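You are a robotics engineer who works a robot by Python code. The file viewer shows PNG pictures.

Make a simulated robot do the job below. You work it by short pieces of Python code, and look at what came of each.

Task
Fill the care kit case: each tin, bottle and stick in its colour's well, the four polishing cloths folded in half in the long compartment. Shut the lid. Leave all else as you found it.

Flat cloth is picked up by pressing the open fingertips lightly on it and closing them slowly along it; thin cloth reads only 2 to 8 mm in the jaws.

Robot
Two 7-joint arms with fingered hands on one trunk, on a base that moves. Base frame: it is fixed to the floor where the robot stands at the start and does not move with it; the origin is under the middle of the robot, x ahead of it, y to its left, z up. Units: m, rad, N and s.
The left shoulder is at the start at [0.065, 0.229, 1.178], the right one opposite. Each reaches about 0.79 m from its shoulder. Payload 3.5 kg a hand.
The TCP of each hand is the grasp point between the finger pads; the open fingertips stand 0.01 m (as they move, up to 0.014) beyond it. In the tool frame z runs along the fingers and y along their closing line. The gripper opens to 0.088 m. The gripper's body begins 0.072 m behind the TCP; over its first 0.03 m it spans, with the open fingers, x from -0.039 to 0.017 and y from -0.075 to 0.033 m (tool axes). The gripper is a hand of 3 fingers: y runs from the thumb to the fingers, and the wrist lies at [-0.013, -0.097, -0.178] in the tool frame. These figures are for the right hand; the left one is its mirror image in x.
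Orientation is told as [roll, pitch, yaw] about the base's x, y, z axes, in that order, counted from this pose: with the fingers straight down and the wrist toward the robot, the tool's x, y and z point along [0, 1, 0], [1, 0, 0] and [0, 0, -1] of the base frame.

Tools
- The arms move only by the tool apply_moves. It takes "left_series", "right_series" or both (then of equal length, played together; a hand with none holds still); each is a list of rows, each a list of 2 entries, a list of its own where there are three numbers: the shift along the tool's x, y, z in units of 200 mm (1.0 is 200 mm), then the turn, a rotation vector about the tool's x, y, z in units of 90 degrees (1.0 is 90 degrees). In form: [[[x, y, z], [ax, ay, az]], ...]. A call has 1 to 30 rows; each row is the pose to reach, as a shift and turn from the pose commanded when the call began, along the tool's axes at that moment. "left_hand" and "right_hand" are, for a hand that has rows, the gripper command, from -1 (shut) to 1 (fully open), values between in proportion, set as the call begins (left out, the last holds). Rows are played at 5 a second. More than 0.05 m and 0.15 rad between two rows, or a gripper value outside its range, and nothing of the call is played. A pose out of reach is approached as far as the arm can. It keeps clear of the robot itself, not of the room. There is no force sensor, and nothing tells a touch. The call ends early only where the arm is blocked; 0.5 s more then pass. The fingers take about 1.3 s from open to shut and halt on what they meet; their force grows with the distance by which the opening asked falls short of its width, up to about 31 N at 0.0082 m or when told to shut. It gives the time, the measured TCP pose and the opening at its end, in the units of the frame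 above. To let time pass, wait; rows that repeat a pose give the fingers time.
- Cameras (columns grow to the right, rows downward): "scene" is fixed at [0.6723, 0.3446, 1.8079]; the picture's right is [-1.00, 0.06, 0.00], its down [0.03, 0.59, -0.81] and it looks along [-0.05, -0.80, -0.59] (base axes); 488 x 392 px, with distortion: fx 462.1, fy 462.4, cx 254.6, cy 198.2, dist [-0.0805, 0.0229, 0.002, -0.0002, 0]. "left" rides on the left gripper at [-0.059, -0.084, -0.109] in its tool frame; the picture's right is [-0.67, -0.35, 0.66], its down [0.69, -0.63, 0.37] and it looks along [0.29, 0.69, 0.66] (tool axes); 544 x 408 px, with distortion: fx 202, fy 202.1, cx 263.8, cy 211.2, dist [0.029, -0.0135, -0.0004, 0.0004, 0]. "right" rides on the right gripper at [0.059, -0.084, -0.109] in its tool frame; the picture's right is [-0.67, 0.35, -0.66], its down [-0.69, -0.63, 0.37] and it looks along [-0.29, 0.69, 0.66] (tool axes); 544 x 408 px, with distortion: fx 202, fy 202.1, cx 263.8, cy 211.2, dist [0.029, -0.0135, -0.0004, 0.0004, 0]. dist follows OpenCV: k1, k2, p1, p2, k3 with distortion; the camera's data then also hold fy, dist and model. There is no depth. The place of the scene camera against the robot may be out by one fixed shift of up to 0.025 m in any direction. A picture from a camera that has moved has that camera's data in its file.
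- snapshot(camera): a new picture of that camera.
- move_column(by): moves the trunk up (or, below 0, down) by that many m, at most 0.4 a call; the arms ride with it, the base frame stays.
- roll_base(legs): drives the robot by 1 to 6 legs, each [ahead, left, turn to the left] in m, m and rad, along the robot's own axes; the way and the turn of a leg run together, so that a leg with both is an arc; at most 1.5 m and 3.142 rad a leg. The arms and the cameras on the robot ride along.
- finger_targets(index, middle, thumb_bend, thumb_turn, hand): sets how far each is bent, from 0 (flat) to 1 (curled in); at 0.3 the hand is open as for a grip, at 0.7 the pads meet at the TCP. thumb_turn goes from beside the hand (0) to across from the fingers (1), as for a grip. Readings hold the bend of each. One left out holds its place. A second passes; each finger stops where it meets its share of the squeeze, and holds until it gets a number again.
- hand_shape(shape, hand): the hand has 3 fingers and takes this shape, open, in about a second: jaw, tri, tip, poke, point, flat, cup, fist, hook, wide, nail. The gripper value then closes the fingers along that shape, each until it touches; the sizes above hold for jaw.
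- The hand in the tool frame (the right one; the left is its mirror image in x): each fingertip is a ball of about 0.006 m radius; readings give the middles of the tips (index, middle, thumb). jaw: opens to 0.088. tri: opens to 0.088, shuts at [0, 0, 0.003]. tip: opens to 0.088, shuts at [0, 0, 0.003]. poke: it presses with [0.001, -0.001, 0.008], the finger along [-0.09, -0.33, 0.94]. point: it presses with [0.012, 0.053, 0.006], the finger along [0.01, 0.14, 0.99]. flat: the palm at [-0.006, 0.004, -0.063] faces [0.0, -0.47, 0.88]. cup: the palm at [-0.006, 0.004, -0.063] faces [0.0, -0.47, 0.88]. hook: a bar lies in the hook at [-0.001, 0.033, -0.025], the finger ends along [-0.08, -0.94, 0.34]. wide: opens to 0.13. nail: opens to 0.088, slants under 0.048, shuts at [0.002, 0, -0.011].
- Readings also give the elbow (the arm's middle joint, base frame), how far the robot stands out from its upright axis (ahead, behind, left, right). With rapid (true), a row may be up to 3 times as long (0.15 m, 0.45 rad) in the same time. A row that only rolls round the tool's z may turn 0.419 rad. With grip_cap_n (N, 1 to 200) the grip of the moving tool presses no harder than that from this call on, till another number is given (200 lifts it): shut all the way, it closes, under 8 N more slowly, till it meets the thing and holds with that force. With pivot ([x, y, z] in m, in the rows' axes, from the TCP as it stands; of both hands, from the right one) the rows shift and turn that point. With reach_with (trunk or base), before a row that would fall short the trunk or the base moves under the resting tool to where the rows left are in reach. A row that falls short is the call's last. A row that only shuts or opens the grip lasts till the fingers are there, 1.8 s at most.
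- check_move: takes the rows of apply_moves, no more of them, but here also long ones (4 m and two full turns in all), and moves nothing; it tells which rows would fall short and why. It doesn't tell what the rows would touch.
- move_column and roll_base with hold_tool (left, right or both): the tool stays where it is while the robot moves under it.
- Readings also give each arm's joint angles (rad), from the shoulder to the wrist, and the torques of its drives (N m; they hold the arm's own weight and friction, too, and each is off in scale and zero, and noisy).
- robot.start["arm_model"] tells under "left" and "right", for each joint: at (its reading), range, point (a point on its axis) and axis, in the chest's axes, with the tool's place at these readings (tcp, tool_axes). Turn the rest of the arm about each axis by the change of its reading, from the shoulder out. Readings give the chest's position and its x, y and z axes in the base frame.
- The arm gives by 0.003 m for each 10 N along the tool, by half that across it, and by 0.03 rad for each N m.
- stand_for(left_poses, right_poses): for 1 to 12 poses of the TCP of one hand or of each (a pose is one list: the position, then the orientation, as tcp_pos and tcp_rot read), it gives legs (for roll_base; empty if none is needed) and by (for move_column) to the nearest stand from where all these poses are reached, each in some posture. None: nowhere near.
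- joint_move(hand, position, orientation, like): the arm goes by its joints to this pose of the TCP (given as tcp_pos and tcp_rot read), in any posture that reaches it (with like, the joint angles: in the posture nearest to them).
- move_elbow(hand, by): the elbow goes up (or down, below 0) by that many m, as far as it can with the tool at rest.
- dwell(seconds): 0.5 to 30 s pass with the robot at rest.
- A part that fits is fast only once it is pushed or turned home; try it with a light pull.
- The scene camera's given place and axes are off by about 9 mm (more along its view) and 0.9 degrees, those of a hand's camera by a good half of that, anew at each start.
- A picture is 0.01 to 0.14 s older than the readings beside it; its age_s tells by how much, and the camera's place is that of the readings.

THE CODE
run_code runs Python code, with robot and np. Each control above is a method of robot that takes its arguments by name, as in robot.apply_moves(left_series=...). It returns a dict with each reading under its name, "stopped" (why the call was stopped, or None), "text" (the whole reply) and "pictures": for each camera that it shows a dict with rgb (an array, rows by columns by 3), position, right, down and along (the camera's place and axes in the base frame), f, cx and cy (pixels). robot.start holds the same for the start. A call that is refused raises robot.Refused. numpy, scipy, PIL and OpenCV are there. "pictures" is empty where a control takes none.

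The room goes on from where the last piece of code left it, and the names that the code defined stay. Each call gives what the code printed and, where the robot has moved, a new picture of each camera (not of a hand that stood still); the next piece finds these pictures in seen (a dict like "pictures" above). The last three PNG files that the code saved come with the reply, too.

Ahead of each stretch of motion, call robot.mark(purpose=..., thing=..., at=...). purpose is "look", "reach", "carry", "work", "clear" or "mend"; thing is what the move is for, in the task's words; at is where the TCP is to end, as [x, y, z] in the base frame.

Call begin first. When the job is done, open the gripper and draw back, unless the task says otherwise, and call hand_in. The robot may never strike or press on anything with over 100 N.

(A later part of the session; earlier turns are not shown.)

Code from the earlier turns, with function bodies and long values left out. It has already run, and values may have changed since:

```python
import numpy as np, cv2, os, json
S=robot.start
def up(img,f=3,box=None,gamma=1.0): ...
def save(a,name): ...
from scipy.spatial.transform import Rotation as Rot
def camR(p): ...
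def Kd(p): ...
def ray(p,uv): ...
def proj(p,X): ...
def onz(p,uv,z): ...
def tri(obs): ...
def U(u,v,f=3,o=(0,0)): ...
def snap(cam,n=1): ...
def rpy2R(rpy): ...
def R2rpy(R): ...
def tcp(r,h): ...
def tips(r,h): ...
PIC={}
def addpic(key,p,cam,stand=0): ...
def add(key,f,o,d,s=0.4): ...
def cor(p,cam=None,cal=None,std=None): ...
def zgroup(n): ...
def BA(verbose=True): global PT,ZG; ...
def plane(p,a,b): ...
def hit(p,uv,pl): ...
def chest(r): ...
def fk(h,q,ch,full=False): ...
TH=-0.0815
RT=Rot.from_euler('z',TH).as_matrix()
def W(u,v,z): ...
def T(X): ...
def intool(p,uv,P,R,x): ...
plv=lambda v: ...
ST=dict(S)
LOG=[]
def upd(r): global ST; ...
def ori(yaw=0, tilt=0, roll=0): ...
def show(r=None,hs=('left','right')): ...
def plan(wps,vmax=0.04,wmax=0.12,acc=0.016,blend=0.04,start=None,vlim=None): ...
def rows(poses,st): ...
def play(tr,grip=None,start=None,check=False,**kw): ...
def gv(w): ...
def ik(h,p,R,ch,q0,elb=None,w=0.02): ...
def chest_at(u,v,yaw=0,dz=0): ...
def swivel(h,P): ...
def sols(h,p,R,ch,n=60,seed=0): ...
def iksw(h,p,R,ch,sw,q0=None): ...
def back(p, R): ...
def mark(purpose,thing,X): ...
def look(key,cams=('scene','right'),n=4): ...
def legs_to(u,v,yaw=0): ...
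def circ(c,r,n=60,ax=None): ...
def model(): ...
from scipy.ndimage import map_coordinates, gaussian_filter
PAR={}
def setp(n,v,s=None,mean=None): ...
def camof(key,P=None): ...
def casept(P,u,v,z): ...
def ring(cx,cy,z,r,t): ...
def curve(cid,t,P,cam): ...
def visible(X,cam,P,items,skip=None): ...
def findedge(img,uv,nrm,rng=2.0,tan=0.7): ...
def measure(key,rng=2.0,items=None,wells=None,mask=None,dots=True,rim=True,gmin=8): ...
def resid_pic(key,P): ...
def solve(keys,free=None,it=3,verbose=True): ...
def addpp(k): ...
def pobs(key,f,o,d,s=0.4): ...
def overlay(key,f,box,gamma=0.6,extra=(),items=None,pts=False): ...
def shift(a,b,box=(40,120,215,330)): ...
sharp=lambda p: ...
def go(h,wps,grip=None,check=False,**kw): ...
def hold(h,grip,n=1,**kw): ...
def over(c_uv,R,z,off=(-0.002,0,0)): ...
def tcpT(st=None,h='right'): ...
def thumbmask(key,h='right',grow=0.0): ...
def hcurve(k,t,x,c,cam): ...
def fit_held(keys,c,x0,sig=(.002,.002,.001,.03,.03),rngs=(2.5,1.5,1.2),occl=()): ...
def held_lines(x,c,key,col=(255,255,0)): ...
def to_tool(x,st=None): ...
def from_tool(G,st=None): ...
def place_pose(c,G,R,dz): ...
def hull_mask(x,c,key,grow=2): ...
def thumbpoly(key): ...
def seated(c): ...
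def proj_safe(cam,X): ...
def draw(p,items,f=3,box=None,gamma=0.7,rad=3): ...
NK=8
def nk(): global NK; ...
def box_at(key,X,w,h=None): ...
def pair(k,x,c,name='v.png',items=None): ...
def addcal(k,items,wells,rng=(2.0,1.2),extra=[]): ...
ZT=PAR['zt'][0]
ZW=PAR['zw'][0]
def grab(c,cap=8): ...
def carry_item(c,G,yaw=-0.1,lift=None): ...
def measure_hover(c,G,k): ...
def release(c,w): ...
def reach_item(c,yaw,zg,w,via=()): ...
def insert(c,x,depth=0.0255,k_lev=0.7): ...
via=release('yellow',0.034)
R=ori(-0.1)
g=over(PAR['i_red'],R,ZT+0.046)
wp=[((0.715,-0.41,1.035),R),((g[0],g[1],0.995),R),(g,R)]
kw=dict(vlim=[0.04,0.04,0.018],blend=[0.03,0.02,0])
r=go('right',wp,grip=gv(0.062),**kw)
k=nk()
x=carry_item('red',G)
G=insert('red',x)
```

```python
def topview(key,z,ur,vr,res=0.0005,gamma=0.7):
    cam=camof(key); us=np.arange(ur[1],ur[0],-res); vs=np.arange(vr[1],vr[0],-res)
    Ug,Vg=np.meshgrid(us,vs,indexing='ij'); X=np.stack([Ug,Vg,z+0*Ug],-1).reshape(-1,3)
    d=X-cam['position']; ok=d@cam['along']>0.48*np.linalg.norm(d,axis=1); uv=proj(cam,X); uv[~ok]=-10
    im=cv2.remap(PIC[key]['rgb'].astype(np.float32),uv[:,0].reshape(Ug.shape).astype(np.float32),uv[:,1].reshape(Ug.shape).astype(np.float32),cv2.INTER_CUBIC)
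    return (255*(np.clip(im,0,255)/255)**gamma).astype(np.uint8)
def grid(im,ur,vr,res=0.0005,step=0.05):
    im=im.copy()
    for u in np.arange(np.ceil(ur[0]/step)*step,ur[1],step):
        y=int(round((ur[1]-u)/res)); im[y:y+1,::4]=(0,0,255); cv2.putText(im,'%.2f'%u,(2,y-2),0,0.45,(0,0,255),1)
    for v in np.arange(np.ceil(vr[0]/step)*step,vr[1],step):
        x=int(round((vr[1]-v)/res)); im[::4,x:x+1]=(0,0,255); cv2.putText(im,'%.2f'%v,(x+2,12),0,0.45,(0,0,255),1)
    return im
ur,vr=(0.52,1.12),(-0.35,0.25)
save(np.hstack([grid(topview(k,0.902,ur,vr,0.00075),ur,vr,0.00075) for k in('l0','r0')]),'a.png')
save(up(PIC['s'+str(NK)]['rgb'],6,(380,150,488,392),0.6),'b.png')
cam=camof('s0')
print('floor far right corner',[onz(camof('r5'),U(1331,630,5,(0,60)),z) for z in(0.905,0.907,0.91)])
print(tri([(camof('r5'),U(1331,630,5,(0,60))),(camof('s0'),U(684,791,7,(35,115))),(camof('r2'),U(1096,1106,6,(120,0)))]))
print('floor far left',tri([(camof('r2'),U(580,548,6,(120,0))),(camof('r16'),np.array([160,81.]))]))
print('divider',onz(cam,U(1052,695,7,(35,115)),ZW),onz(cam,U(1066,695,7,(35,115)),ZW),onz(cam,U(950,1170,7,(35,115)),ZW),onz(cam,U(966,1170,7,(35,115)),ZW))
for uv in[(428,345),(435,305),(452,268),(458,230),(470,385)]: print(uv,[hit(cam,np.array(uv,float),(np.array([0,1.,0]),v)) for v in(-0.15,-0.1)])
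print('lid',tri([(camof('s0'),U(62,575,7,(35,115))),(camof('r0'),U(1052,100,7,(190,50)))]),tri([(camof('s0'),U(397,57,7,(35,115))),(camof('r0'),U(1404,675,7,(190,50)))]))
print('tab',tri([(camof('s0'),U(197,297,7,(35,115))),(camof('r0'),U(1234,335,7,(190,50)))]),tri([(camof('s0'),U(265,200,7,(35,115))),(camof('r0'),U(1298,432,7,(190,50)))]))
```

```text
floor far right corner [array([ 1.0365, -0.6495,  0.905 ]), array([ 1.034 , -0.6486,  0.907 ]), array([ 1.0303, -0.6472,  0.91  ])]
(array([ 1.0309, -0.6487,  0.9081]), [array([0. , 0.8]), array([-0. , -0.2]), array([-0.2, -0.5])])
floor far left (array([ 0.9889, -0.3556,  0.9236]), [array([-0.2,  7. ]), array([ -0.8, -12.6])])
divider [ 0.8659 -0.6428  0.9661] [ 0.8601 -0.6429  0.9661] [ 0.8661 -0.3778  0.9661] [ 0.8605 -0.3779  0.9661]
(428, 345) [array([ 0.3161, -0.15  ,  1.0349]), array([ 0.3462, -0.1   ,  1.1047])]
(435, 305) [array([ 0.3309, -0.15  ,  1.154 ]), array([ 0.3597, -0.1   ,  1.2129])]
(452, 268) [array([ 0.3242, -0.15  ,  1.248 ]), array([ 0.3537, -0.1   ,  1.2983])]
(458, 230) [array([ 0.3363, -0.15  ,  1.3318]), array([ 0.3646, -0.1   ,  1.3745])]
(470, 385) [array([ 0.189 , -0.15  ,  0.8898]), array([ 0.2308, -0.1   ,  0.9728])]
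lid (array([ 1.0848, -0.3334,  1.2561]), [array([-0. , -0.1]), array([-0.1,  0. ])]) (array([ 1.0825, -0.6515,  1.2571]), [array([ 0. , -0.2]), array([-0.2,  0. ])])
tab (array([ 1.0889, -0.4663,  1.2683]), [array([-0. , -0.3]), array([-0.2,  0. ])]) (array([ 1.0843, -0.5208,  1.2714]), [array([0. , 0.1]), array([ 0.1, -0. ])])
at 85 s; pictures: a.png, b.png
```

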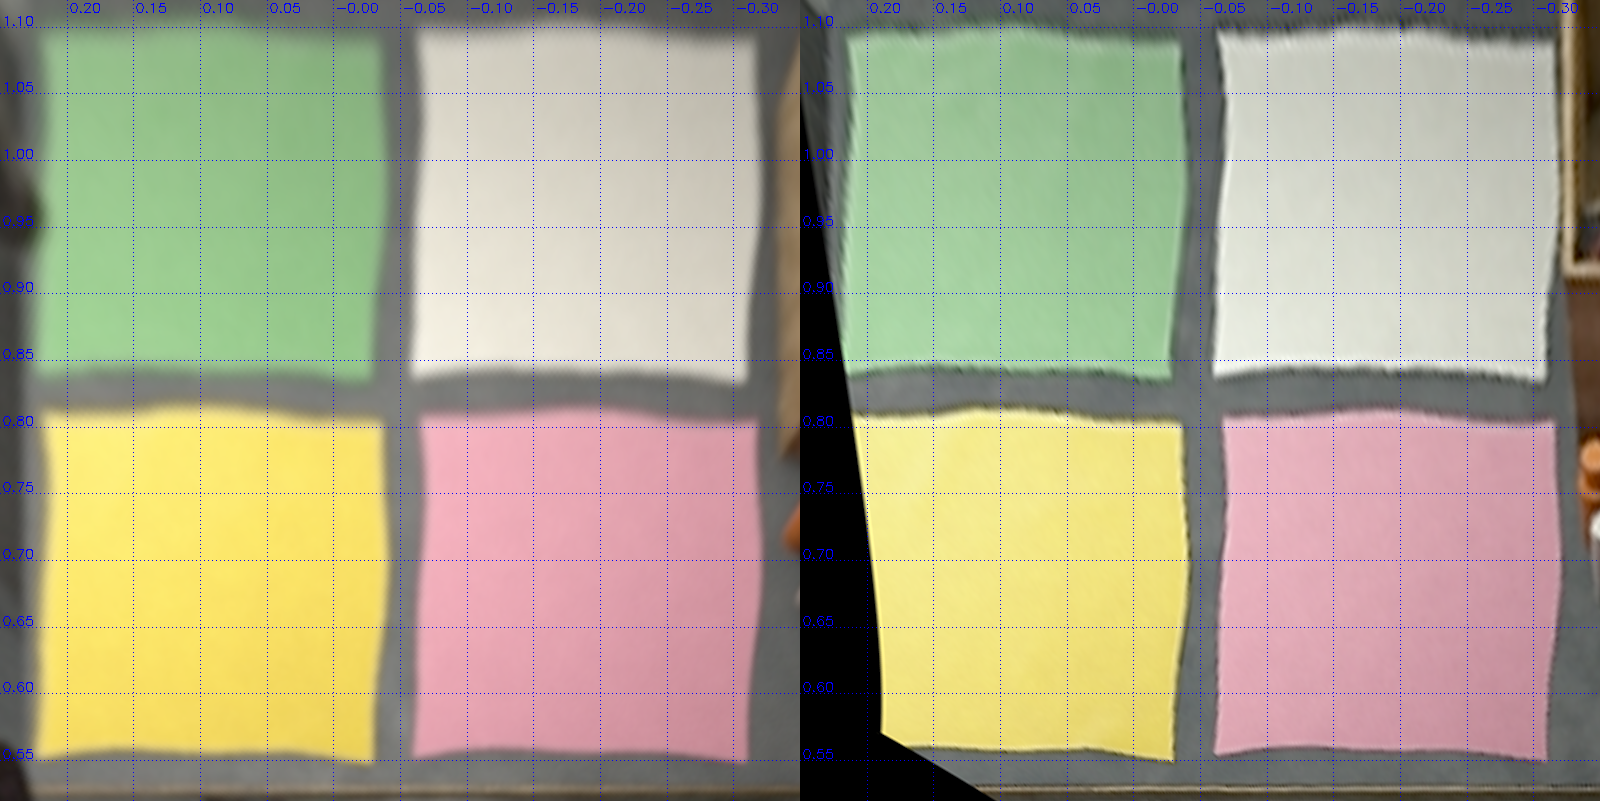

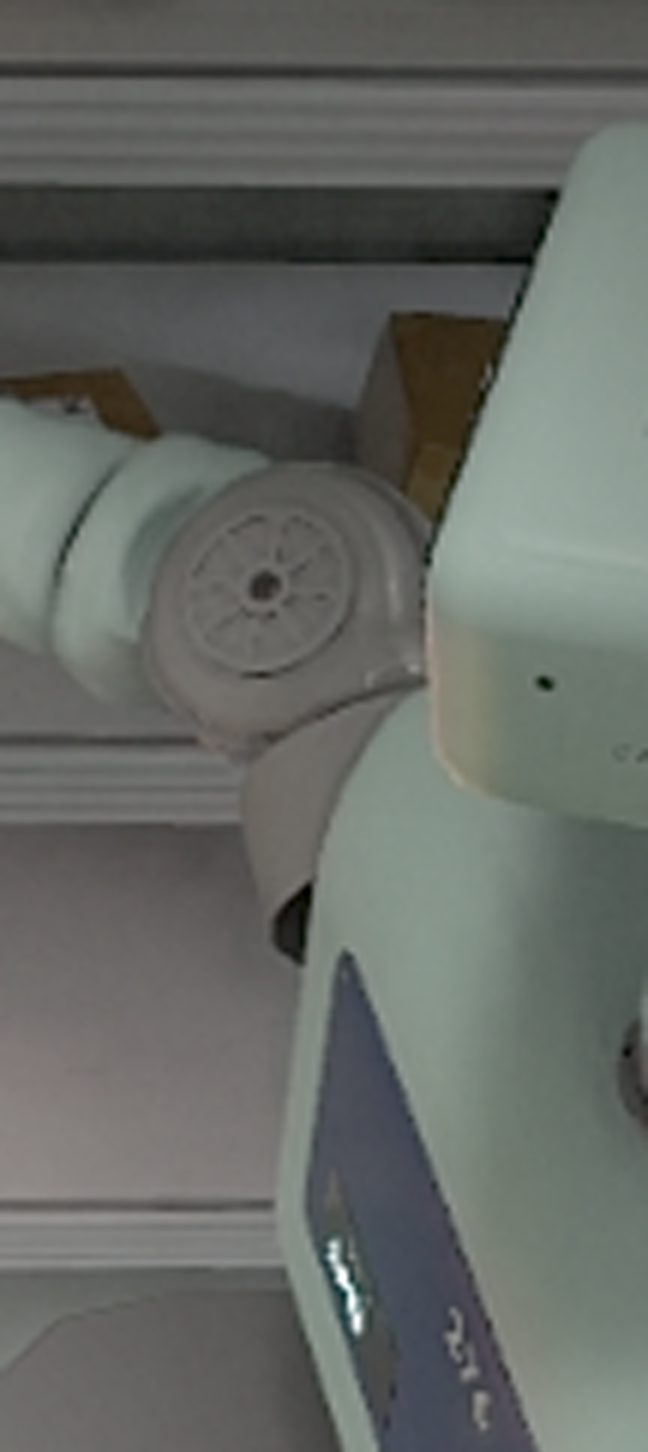

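```python
CL=dict(pink=(0.682,-0.190),white=(0.965,-0.190),yellow=(0.682,0.092),green=(0.965,0.092))
def edge_u(key,u,v,along='u',rng=0.014):
    cam=camof(key); s=np.arange(-rng,rng,0.00025); prof=0
    for o in(-0.004,-0.002,0,0.002,0.004):
        X=np.c_[u+s,v+o+0*s,ZT+0.001+0*s] if along=='u' else np.c_[u+o+0*s,v+s,ZT+0.001+0*s]
        if not proj_safe(cam,X): return np.nan
        uv=proj(cam,X); H,Wd=PIC[key]['rgb'].shape[:2]
        if uv.min()<2 or uv[:,0].max()>Wd-3 or uv[:,1].max()>H-3: return np.nan
        prof=prof+map_coordinates(PIC[key]['rgb'].max(2),[uv[:,1],uv[:,0]],order=3)/5
    lo,hi=np.percentile(prof,8),np.percentile(prof,92)
    if hi-lo<50: return np.nan
    g=np.abs(np.gradient(gaussian_filter(prof,4))); i=np.argmax(g)
    return (u if along=='u' else v)+s[i]
for c,(u,v) in CL.items():
    for dv in(0.09,-0.09):
        print(c,round(v+dv,3),{k:np.round([edge_u(k,u-0.127,v+dv),edge_u(k,u+0.127,v+dv)],4).tolist() for k in('s0','r0','l0','r1','l1','l2')})
    print(c,'sides',{k:np.round([edge_u(k,u,v+0.126,'v'),edge_u(k,u,v-0.126,'v')],4).tolist() for k in('s0','r0','l0','r1','l1','l2')})
for L_ in LOG[::3]:
    P=fk('right',L_['right_joint angles'],chest(L_),True)[2]; print(np.round(T(L_['right_tcp_pos']),2),round(swivel('right',P)),end='; ')
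```

```text
pink -0.1 {'s0': [nan, nan], 'r0': [0.5595, 0.8065], 'l0': [0.558, 0.8078], 'r1': [nan, 0.806], 'l1': [nan, nan], 'l2': [nan, 0.8068]}
pink -0.28 {'s0': [0.5532, 0.8018], 'r0': [0.5535, 0.8022], 'l0': [0.5522, 0.803], 'r1': [0.5535, 0.8012], 'l1': [nan, nan], 'l2': [nan, nan]}
pink sides {'s0': [nan, -0.319], 'r0': [-0.066, -0.32], 'l0': [-0.0645, -0.3202], 'r1': [-0.0667, -0.3198], 'l1': [nan, nan], 'l2': [nan, nan]}
white -0.1 {'s0': [nan, nan], 'r0': [0.8442, 1.0925], 'l0': [0.843, 1.096], 'r1': [0.8438, 1.0918], 'l1': [nan, nan], 'l2': [0.8445, 1.0958]}
white -0.28 {'s0': [0.8388, 1.0868], 'r0': [0.8395, 1.0885], 'l0': [0.838, 1.0895], 'r1': [0.839, 1.087], 'l1': [nan, nan], 'l2': [nan, nan]}
white sides {'s0': [nan, -0.3182], 'r0': [-0.0645, -0.3182], 'l0': [-0.0622, -0.3198], 'r1': [-0.0645, -0.3192], 'l1': [nan, nan], 'l2': [-0.0657, nan]}
yellow 0.182 {'s0': [nan, nan], 'r0': [nan, 0.807], 'l0': [0.5572, 0.8092], 'r1': [nan, nan], 'l1': [0.5582, 0.8092], 'l2': [nan, 0.807]}
yellow 0.002 {'s0': [nan, nan], 'r0': [0.5542, 0.8032], 'l0': [0.5528, 0.805], 'r1': [nan, nan], 'l1': [0.554, 0.8058], 'l2': [nan, 0.803]}
yellow sides {'s0': [nan, nan], 'r0': [nan, -0.04], 'l0': [0.218, -0.0402], 'r1': [nan, nan], 'l1': [0.214, -0.042], 'l2': [0.2148, nan]}
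green 0.182 {'s0': [nan, nan], 'r0': [0.8452, 1.0958], 'l0': [0.845, 1.0975], 'r1': [nan, nan], 'l1': [0.846, 1.102], 'l2': [0.845, 1.099]}
green 0.002 {'s0': [nan, nan], 'r0': [0.839, 1.0888], 'l0': [0.8382, 1.0912], 'r1': [nan, nan], 'l1': [0.8402, 1.0938], 'l2': [0.8398, 1.092]}
green sides {'s0': [nan, nan], 'r0': [nan, -0.0377], 'l0': [0.2175, -0.0392], 'r1': [nan, -0.0395], 'l1': [0.216, -0.041], 'l2': [0.2165, -0.0407]}
[ 0.35 -0.43  1.24] -115; [ 0.59 -0.59  0.95] 44; [ 0.83 -0.61  0.99] 44; [ 0.83 -0.61  1.03] 41; [ 0.83 -0.56  1.02] 44; [ 0.58 -0.51  0.95] 51; [ 0.83 -0.53  0.99] 53; [ 0.72 -0.61  0.95] 57; [ 0.83 -0.49  0.99] 58; [ 0.83 -0.46  1.02] 56; [ 0.68 -0.55  0.95] 61; [ 0.83 -0.42  0.99] 62; [ 0.6  -0.4   0.95] 76; [ 0.83 -0.37  0.99] 66;
at 85 s; pictures: none, as the robot has not moved
```

```python
def chest_at(u,v,yaw=0,dz=0):
    Rz=Rot.from_euler('z',TH+yaw).as_matrix(); c=chest(S)
    return W(u,v,0)+Rz@np.array([0.009,0,1.1478+dz]),Rz@c[1]
def beamdist(P):
    P=T(P); out=9
    for a,b in((P[1],P[3]),(P[3],P[5])):
        for s in np.linspace(0,1,11):
            X=a+(b-a)*s; out=min(out,np.hypot(max(0,X[1]+0.708),max(0,X[2]-1.103,1.04-X[2])),np.hypot(max(0,X[1]+0.79),max(0,X[2]-1.27,1.1-X[2])))
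    return out
for st in[(0.35,-0.22,-0.25),(0.36,-0.20,-0.3),(0.38,-0.19,-0.25),(0.34,-0.25,-0.2)]:
    ch=chest_at(*st); print(st)
    for u,z in[(0.895,1.125),(0.885,1.01),(0.98,0.93),(0.98,1.04)]:
        o=[]
        for sw in(20,45,70):
            q,e1,e2,P=iksw('right',W(u,-0.57,z),ori(0),ch,sw); o.append((round(q[3],2),round(e1,3),round(beamdist(P),3)))
        q,e1,e2,P=iksw('left',W(u,-0.39,z),ori(0),ch,60)
        print('  ',u,z,'R',[tuple(map(float,a)) for a in o],'L',np.round(q,2),round(e1,3))
```

```text
(0.35, -0.22, -0.25)
   0.895 1.125 R [(1.43, 0.0, 0.113), (1.44, 0.0, 0.058), (1.45, 0.0, 0.077)] L [ 1.68  0.25 -0.69  1.25  1.63 -2.54  2.19] 0.0
   0.885 1.01 R [(1.59, 0.0, 0.118), (1.59, 0.0, 0.049), (1.6, 0.0, 0.008)] L [ 1.45  0.25 -0.82  1.4   1.4  -2.35  2.18] 0.0
   0.98 0.93 R [(1.0, 0.0, 0.125), (1.0, 0.0, 0.104), (1.01, 0.0, 0.077)] L [ 1.45  0.17 -0.85  0.9   1.   -1.72  1.66] 0.0
   0.98 1.04 R [(1.0, 0.0, 0.138), (1.0, 0.0, 0.101), (1.01, 0.0, 0.089)] L [ 1.62  0.21 -0.76  0.9   1.19 -1.94  1.68] 0.0
(0.36, -0.2, -0.3)
   0.895 1.125 R [(1.39, 0.0, 0.124), (1.39, 0.0, 0.071), (1.4, 0.0, 0.084)] L [ 1.68  0.26 -0.69  1.27  1.69 -2.62  2.3 ] 0.0
   0.885 1.01 R [(1.55, 0.0, 0.126), (1.55, 0.0, 0.063), (1.56, 0.0, 0.024)] L [ 1.45  0.25 -0.82  1.42  1.44 -2.42  2.27] 0.0
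   0.98 0.93 R [(0.94, 0.0, 0.125), (0.94, 0.0, 0.12), (0.95, 0.0, 0.095)] L [ 1.43  0.2  -0.85  0.95  1.02 -1.79  1.74] 0.0
   0.98 1.04 R [(0.94, 0.0, 0.147), (0.94, 0.0, 0.118), (0.95, 0.0, 0.106)] L [ 1.6   0.23 -0.76  0.96  1.21 -2.01  1.76] 0.0
(0.38, -0.19, -0.25)
   0.895 1.125 R [(1.53, 0.0, 0.119), (1.54, 0.0, 0.061), (1.55, 0.0, 0.075)] L [ 1.72  0.16 -0.69  1.22  1.66 -2.62  2.31] 0.0
   0.885 1.01 R [(1.69, 0.0, 0.125), (1.69, 0.0, 0.06), (1.7, 0.0, 0.016)] L [ 1.48  0.16 -0.84  1.37  1.43 -2.42  2.28] 0.0
   0.98 0.93 R [(1.16, 0.0, 0.125), (1.16, 0.0, 0.106), (1.17, 0.0, 0.074)] L [ 1.46  0.1  -0.87  0.91  1.01 -1.78  1.75] 0.0
   0.98 1.04 R [(1.16, 0.0, 0.14), (1.16, 0.0, 0.101), (1.17, 0.0, 0.081)] L [ 1.64  0.14 -0.77  0.91  1.2  -2.    1.78] 0.0
(0.34, -0.25, -0.2)
   0.895 1.125 R [(1.48, 0.0, 0.099), (1.48, 0.0, 0.039), (1.49, 0.0, 0.072)] L [ 1.67  0.27 -0.69  1.27  1.61 -2.49  2.11] 0.0
   0.885 1.01 R [(1.64, 0.0, 0.105), (1.64, 0.0, 0.031), (1.65, 0.0, 0.001)] L [ 1.44  0.27 -0.81  1.42  1.38 -2.31  2.1 ] 0.0
   0.98 0.93 R [(1.06, 0.0, 0.125), (1.07, 0.0, 0.083), (1.07, 0.0, 0.053)] L [ 1.44  0.18 -0.85  0.9   1.   -1.68  1.59] 0.0
   0.98 1.04 R [(1.06, 0.0, 0.125), (1.06, 0.0, 0.081), (1.07, 0.0, 0.068)] L [ 1.62  0.22 -0.76  0.9   1.18 -1.9   1.61] 0.0
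at 85 s; pictures: none, as the robot has not moved
```

```python
HS=('left','right')
def go2(wl,wr,grip=None,check=False,**kw):
    pk={k:kw.pop(k) for k in('vmax','wmax','acc','blend','vlim') if k in kw}
    tr=plan({'left':[(W(*p),R) for p,R in wl],'right':[(W(*p),R) for p,R in wr]},**pk)
    if check: return play(tr,check=True)
    return play(tr,grip=None if grip is None else ({'left':grip,'right':grip} if np.isscalar(grip) else grip),**kw)
def hold2(grip,n=1,**kw):
    z=[[[0,0,0],[0,0,0]]]*n
    return upd(robot.apply_moves(left_series=z,right_series=z,left_hand=float(grip),right_hand=float(grip),**kw))
RP=ori(0,0.012)
MID=dict(pink=((0.683,-0.102),(0.6778,-0.282)),white=((0.9685,-0.101),(0.9633,-0.281)),yellow=((0.683,0.179),(0.6788,-0.001)),green=((0.971,0.179),(0.9652,-0.001)))
a,b=MID['pink']; P,R=tcpT(); PL=tcpT(h='left')[0]
wl=[((PL[0],PL[1]-0.03,1.04),RP),((0.69,0.0,1.02),RP),((*a,0.96),RP),((*a,0.914),RP)]
wr=[((P[0],P[1],1.045),RT@R),((0.72,-0.305,1.035),RP),((*b,0.975),RP),((*b,0.914),RP)]
kw=dict(vlim=[0.025,0.04,0.04,0.014],blend=[0.02,0.03,0.02,0])
r=go2(wl,wr,check=True,**kw); assert 'every row' in r['text']
via=release('red',0.052)
mark('reach','pink cloth',W(*b,0.909))
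r=go2(wl,wr,grip={'left':gv(0.052)},**kw); show()
print(ST['left_fingertips'],ST['right_fingertips'],ST['left_joint torques'],ST['right_joint torques'])
k=nk(); look(k,('scene','right','left'),n=3); print(k)
```

```text
14 rows; every row is in reach
open 0.0516
left uvz [ 0.684 -0.102  0.914] rpy [-0.003  -0.014   0.0025] w 0.0536 elbow [0.567 0.192 1.028] q [1.25, 0.291, -1.058, 1.806, 1.3, -2.271, 2.264]
right uvz [ 0.6773 -0.282   0.9136] rpy [-0.002  -0.01   -0.0025] w 0.0522 elbow [ 0.422 -0.531  1.046] q [0.672, 1.147, -0.567, 2.286, 1.246, -1.742, 1.613]
t 89.7 base [ 0.2261 -0.0417] 0.0025 chest [ 0.2351 -0.0432  1.1482] [0.9865, -0.0812, -0.1425] [0.52, 0.26, 0.31, 0.56]
[[-0.0047, 0.0323, 0.0039], [0.0095, 0.0314, 0.0032], [-0.0001, -0.0313, 0.003]] [[0.0047, 0.0317, 0.0035], [-0.0087, 0.0322, 0.0034], [0.0, -0.0328, 0.0028]] [12.42, 1.34, 5.4, 2.04, -0.38, -0.15, 0.01] [9.04, 6.96, 5.12, 1.32, -0.34, 0.16, 0.14]
33
at 90 s; pictures: scene, right, left
```

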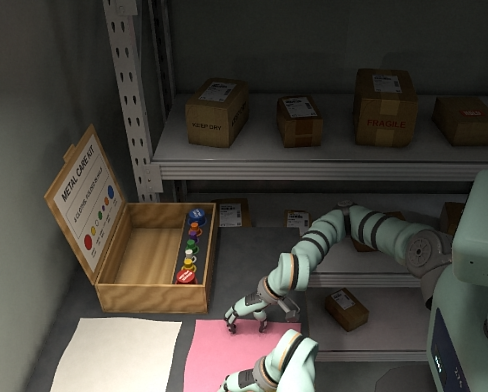

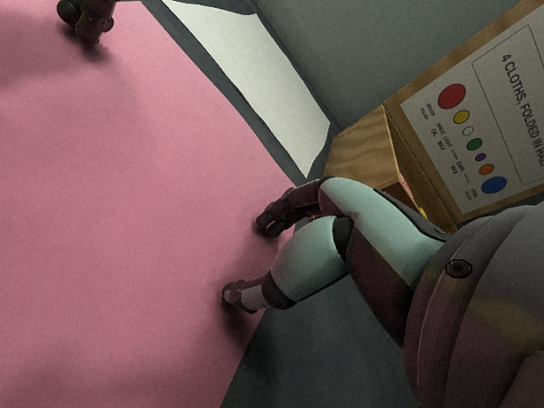

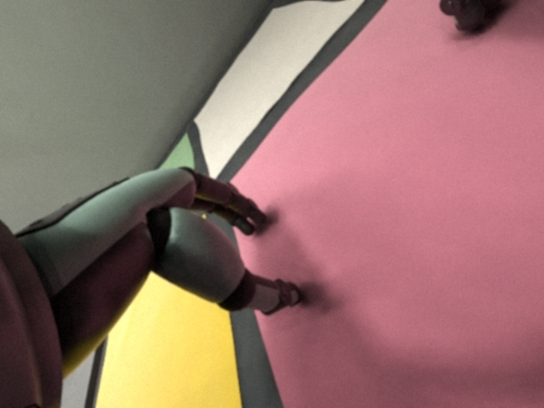

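```python
def shift2(dl,dr,n=2,grip=None,**kw):
    tr={}
    for h,d in(('left',dl),('right',dr)):
        p,R=tcp(ST,h); tr[h]=[(p+W(*d)*(i+1)/n,R) for i in range(n)]
    return play(tr,grip=None if grip is None else {'left':grip,'right':grip},**kw)
def feel():
    for h in HS: print(h,tcpT(h=h)[0],R2rpy(tcpT(h=h)[1]),'w',ST[h+'_grip_width'],ST[h+'_fingertips'],ST[h+'_joint torques'])
def force(h,a,b):
    p,R,P,Ax=fk(h,b[h+'_joint angles'],chest(b),True); J=np.cross(Ax,p-P)
    return T(np.linalg.lstsq(J,-(np.array(b[h+'_joint torques'])-np.array(a[h+'_joint torques'])),rcond=None)[0])
A0=dict(ST)
r=shift2((0,0,0.909-tcpT(h='left')[0][2]),(0,0,0.909-tcpT()[0][2])); feel()
print([force(h,A0,ST) for h in HS])
k=nk(); look(k,('scene','right','left'),n=2)
def trio(k,name='v.png',sb=(170,290,320,392),sf=6):
    a=up(PIC['l'+k]['rgb'],4,(190,150,360,350),0.6); b=up(PIC['r'+k]['rgb'],4,(170,150,340,350),0.55)
    save(np.hstack([a,b]),name)
trio(k)
```

```text
left [ 0.6833 -0.1017  0.9106] [-0.003  -0.012   0.0025] w 0.0513 [[-0.0047, 0.0323, 0.0039], [0.0095, 0.0314, 0.0032], [-0.0001, -0.0313, 0.003]] [11.01, 0.44, 4.05, 1.56, -0.04, 0.17, 0.0]
right [ 0.6774 -0.282   0.9107] [-0.002  -0.012  -0.0025] w 0.0522 [[0.0047, 0.0317, 0.0035], [-0.0086, 0.0317, 0.0029], [0.0, -0.0328, 0.0028]] [7.66, 5.99, 3.7, 0.73, 0.13, 0.12, 0.11]
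[array([-0.6144,  2.5622,  4.7569]), array([-1.5859, -1.428 ,  5.1207])]
at 91 s; pictures: scene, left, v.png
```

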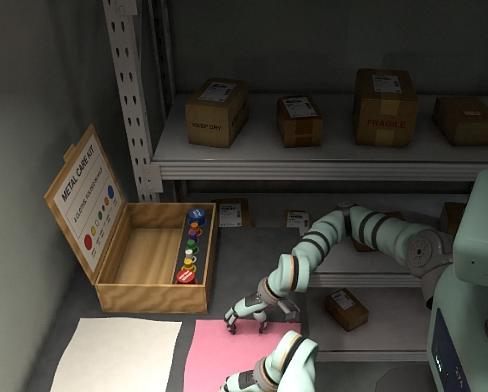

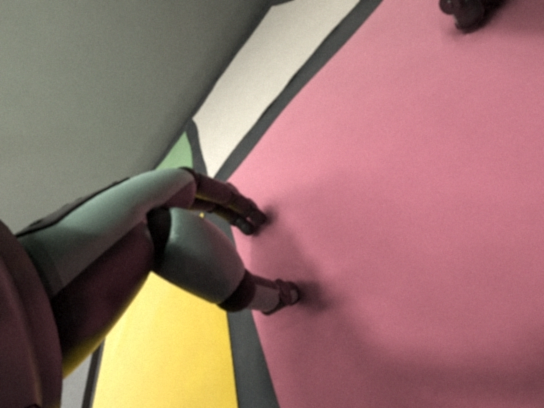

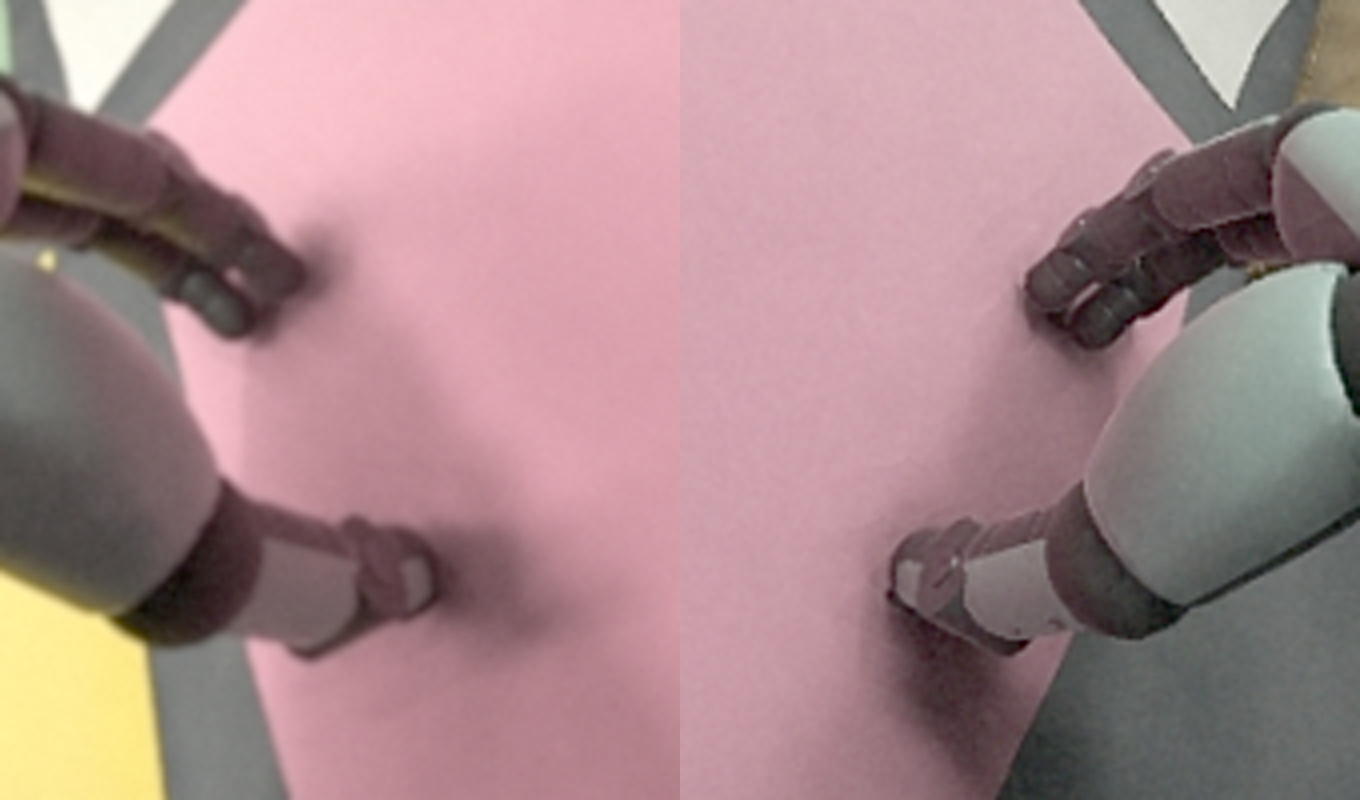

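```python
r=hold2(-1,grip_cap_n=7); feel(); print(ST['clock'],[force(h,A0,ST) for h in HS])
k=nk(); look(k,('scene','right','left'),n=2); trio(k)
save(up(PIC['s'+k]['rgb'],8,(170,280,320,392),0.7),'s.png')
```

```text
left [ 0.6833 -0.1018  0.9106] [-0.003  -0.014   0.0025] w 0.0423 [[-0.0054, 0.0258, 0.0042], [0.0091, 0.0282, 0.0031], [-0.0004, -0.0286, 0.0013]] [11.67, 0.88, 4.2, 1.1, 0.18, 0.0, 0.02]
right [ 0.6774 -0.282   0.9108] [-0.002  -0.012  -0.0025] w 0.0449 [[0.0057, 0.0239, 0.0034], [-0.0092, 0.0294, 0.0035], [0.0001, -0.0308, 0.0032]] [7.42, 6.04, 3.51, 0.67, 0.01, 0.14, 0.11]
91.3 [array([-1.8439,  2.4644,  4.322 ]), array([-1.6248, -1.2598,  5.647 ])]
at 92 s; pictures: scene, right, left, v.png, s.png
```

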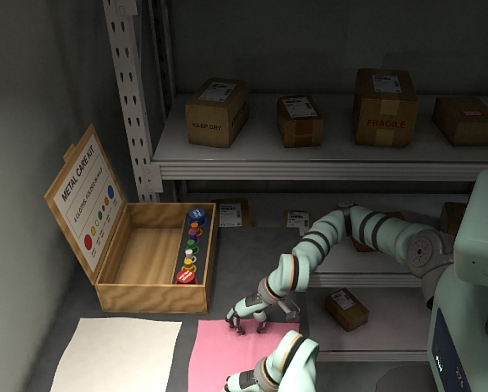

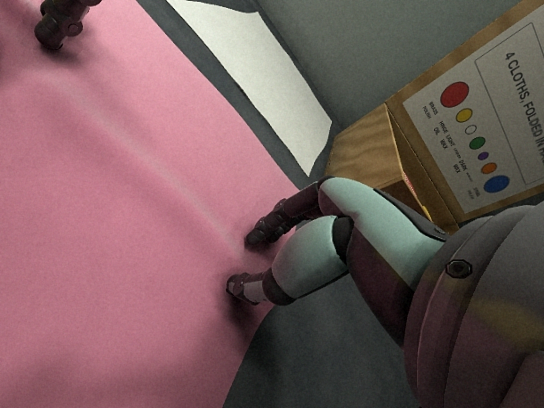

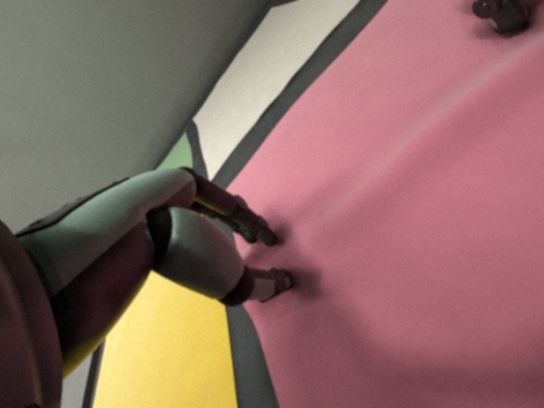

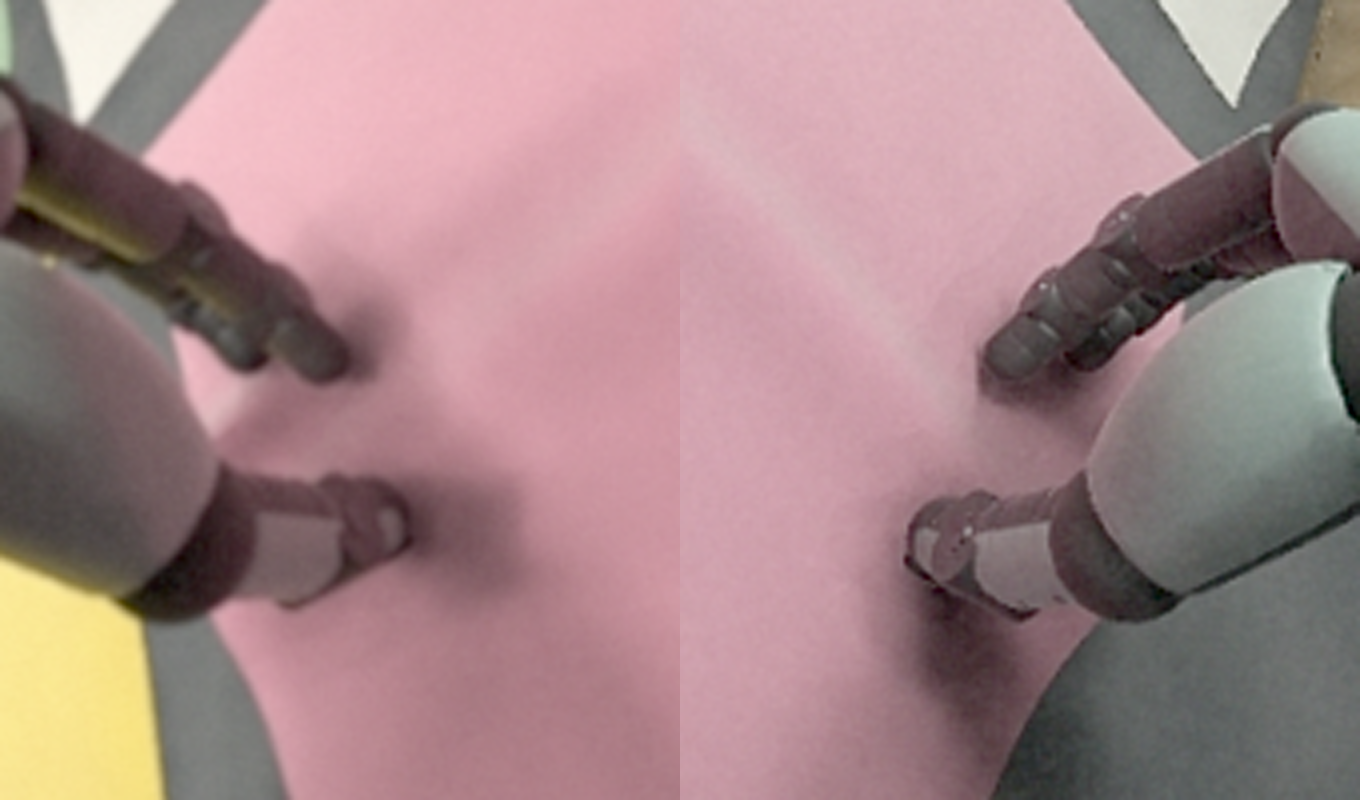

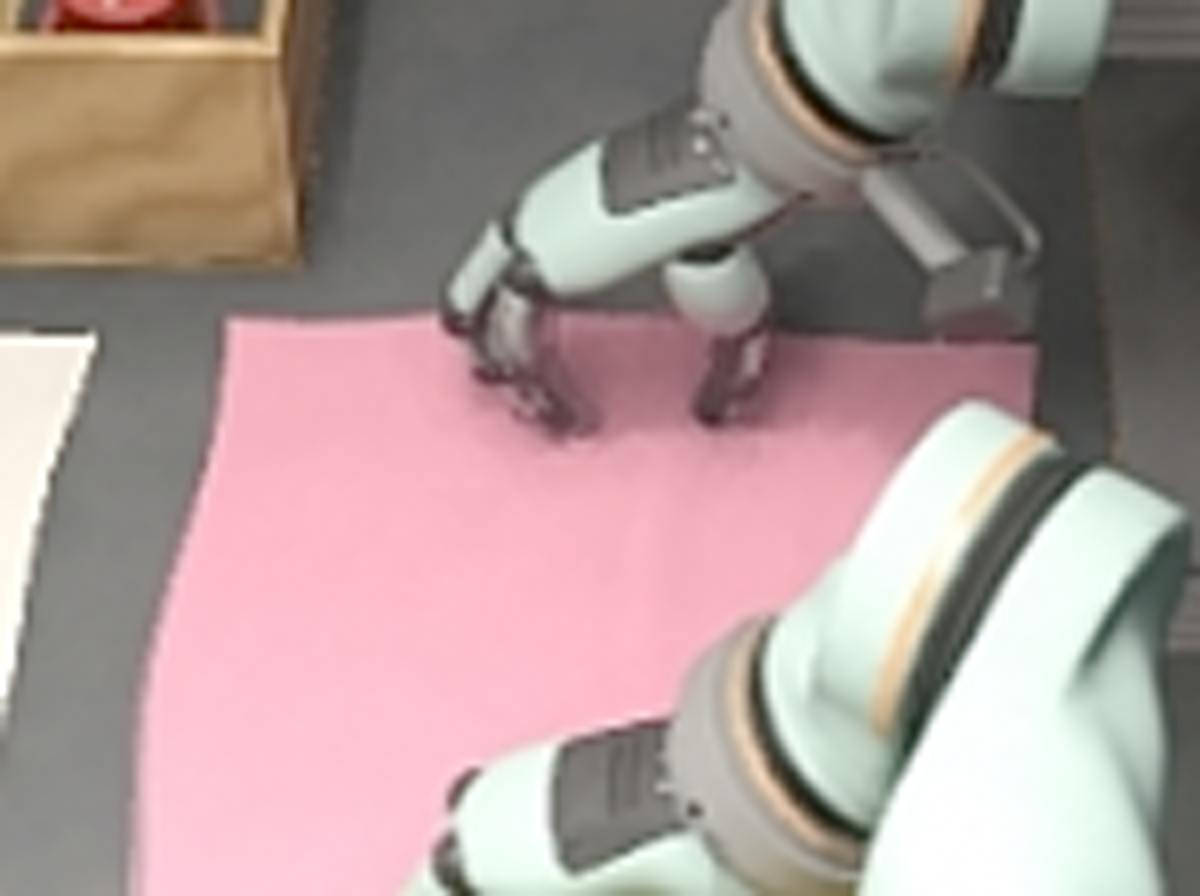

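```python
r=hold2(-1,n=3,grip_cap_n=18); feel(); print(ST['clock'],[force(h,A0,ST) for h in HS])
k=nk(); look(k,('scene','right','left'),n=2); trio(k)
save(up(PIC['s'+k]['rgb'],8,(170,280,320,392),0.7),'s.png')
```

```text
left [ 0.6836 -0.1016  0.9091] [-0.003  -0.014   0.0025] w 0.011 [[-0.0052, -0.0015, 0.001], [0.0087, 0.0159, 0.002], [0.0023, -0.0051, -0.0007]] [12.39, 1.28, 5.03, 2.32, -0.29, -0.13, 0.07]
right [ 0.6783 -0.282   0.9108] [-0.002  -0.01   -0.0025] w 0.0197 [[0.0048, -0.0016, 0.0025], [-0.0094, 0.0216, 0.0041], [0.001, -0.0229, 0.0015]] [6.48, 5.84, 3.5, 1.33, 0.28, 0.22, 0.12]
93.3 [array([ 1.2173, -0.6656, -0.2675]), array([ 1.375 , -1.1525,  5.157 ])]
at 94 s; pictures: scene, right, left, v.png, s.png
```

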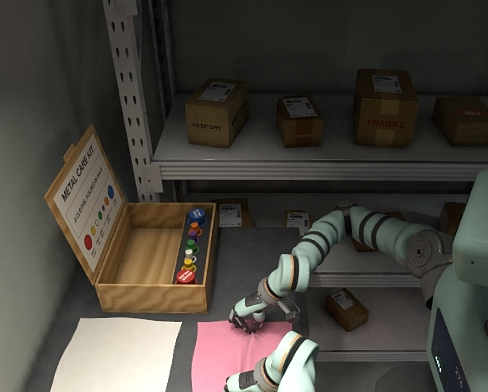

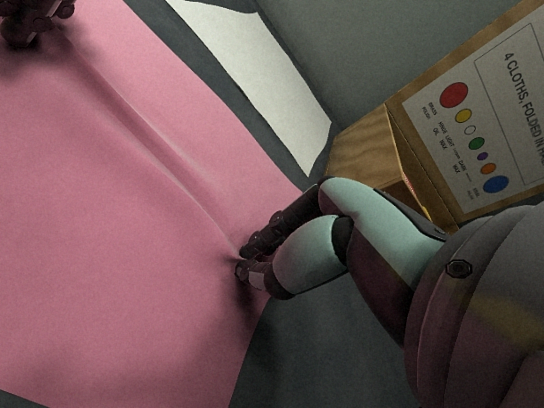

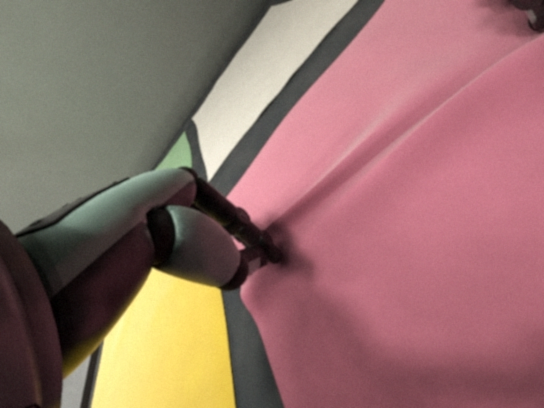

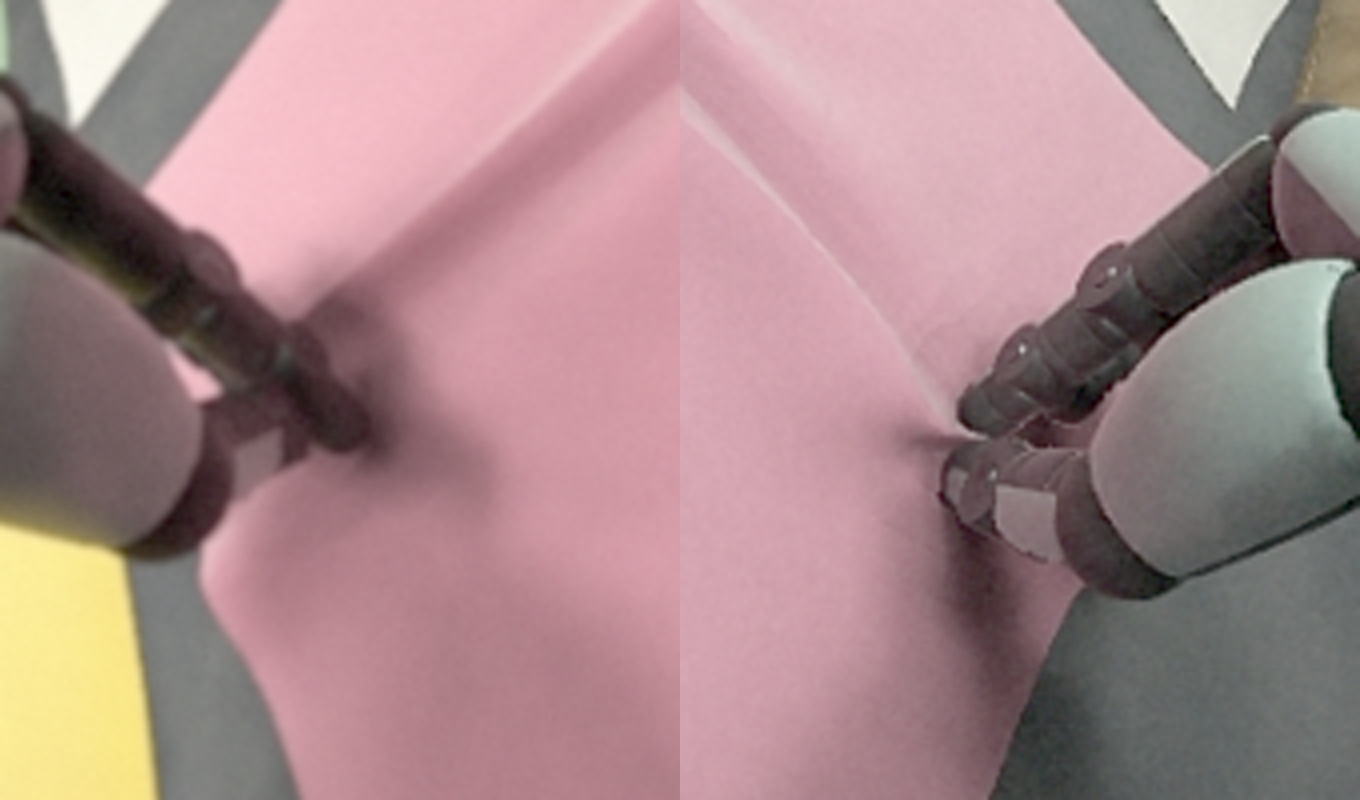

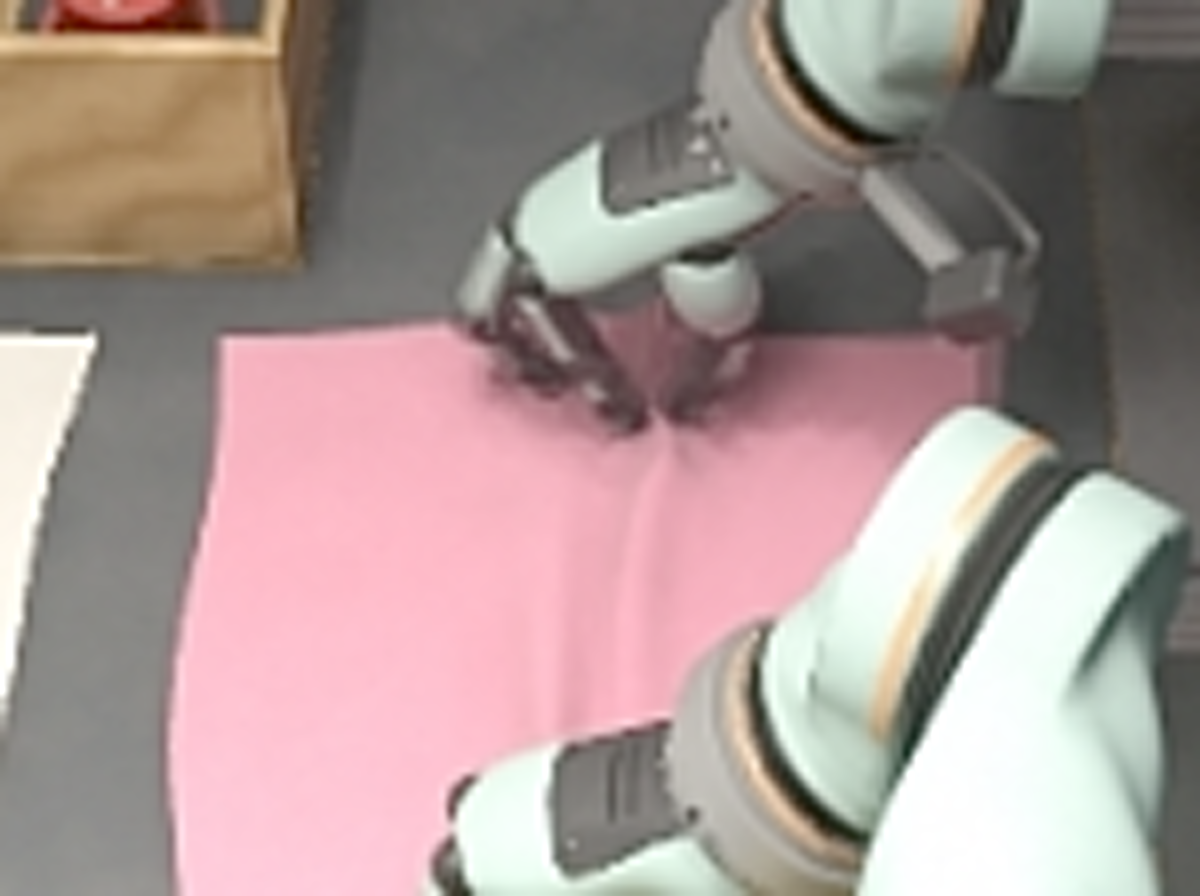

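```python
r=upd(robot.dwell(seconds=0.5)); feel(); print(ST['clock'],[force(h,A0,ST) for h in HS],ST['left_bend'],ST['right_bend'])
k=nk(); look(k,('scene','right','left'),n=2)
a=up(PIC['l'+k]['rgb'],8,(220,190,320,310),0.5); b=up(PIC['r'+k]['rgb'],8,(205,190,305,310),0.45); save(np.hstack([a,b]),'v.png')
save(up(PIC['s'+k]['rgb'],8,(170,280,320,392),0.7),'s.png')
```

```text
left [ 0.683  -0.1018  0.9093] [-0.003  -0.014   0.0025] w 0.0043 [[-0.0038, -0.0082, -0.0014], [0.0094, 0.012, 0.0006], [0.0044, 0.0005, -0.0027]] [12.87, 0.85, 5.52, 1.83, -0.37, -0.11, -0.03]
right [ 0.6767 -0.2819  0.911 ] [ 0.     -0.01   -0.0005] w 0.0049 [[0.0055, -0.0037, 0.0014], [-0.0086, 0.0069, 0.0], [-0.0008, -0.0139, 0.0018]] [7.41, 6.63, 3.38, 0.46, -0.04, 0.09, 0.13]
94.8 [array([-1.4032,  2.0153,  0.3802]), array([-1.2638, -0.1285,  5.4428])] [0.74, 0.66, 0.68, 1.0] [0.72, 0.71, 0.61, 1.0]
at 95 s; pictures: scene, right, v.png, s.png
```

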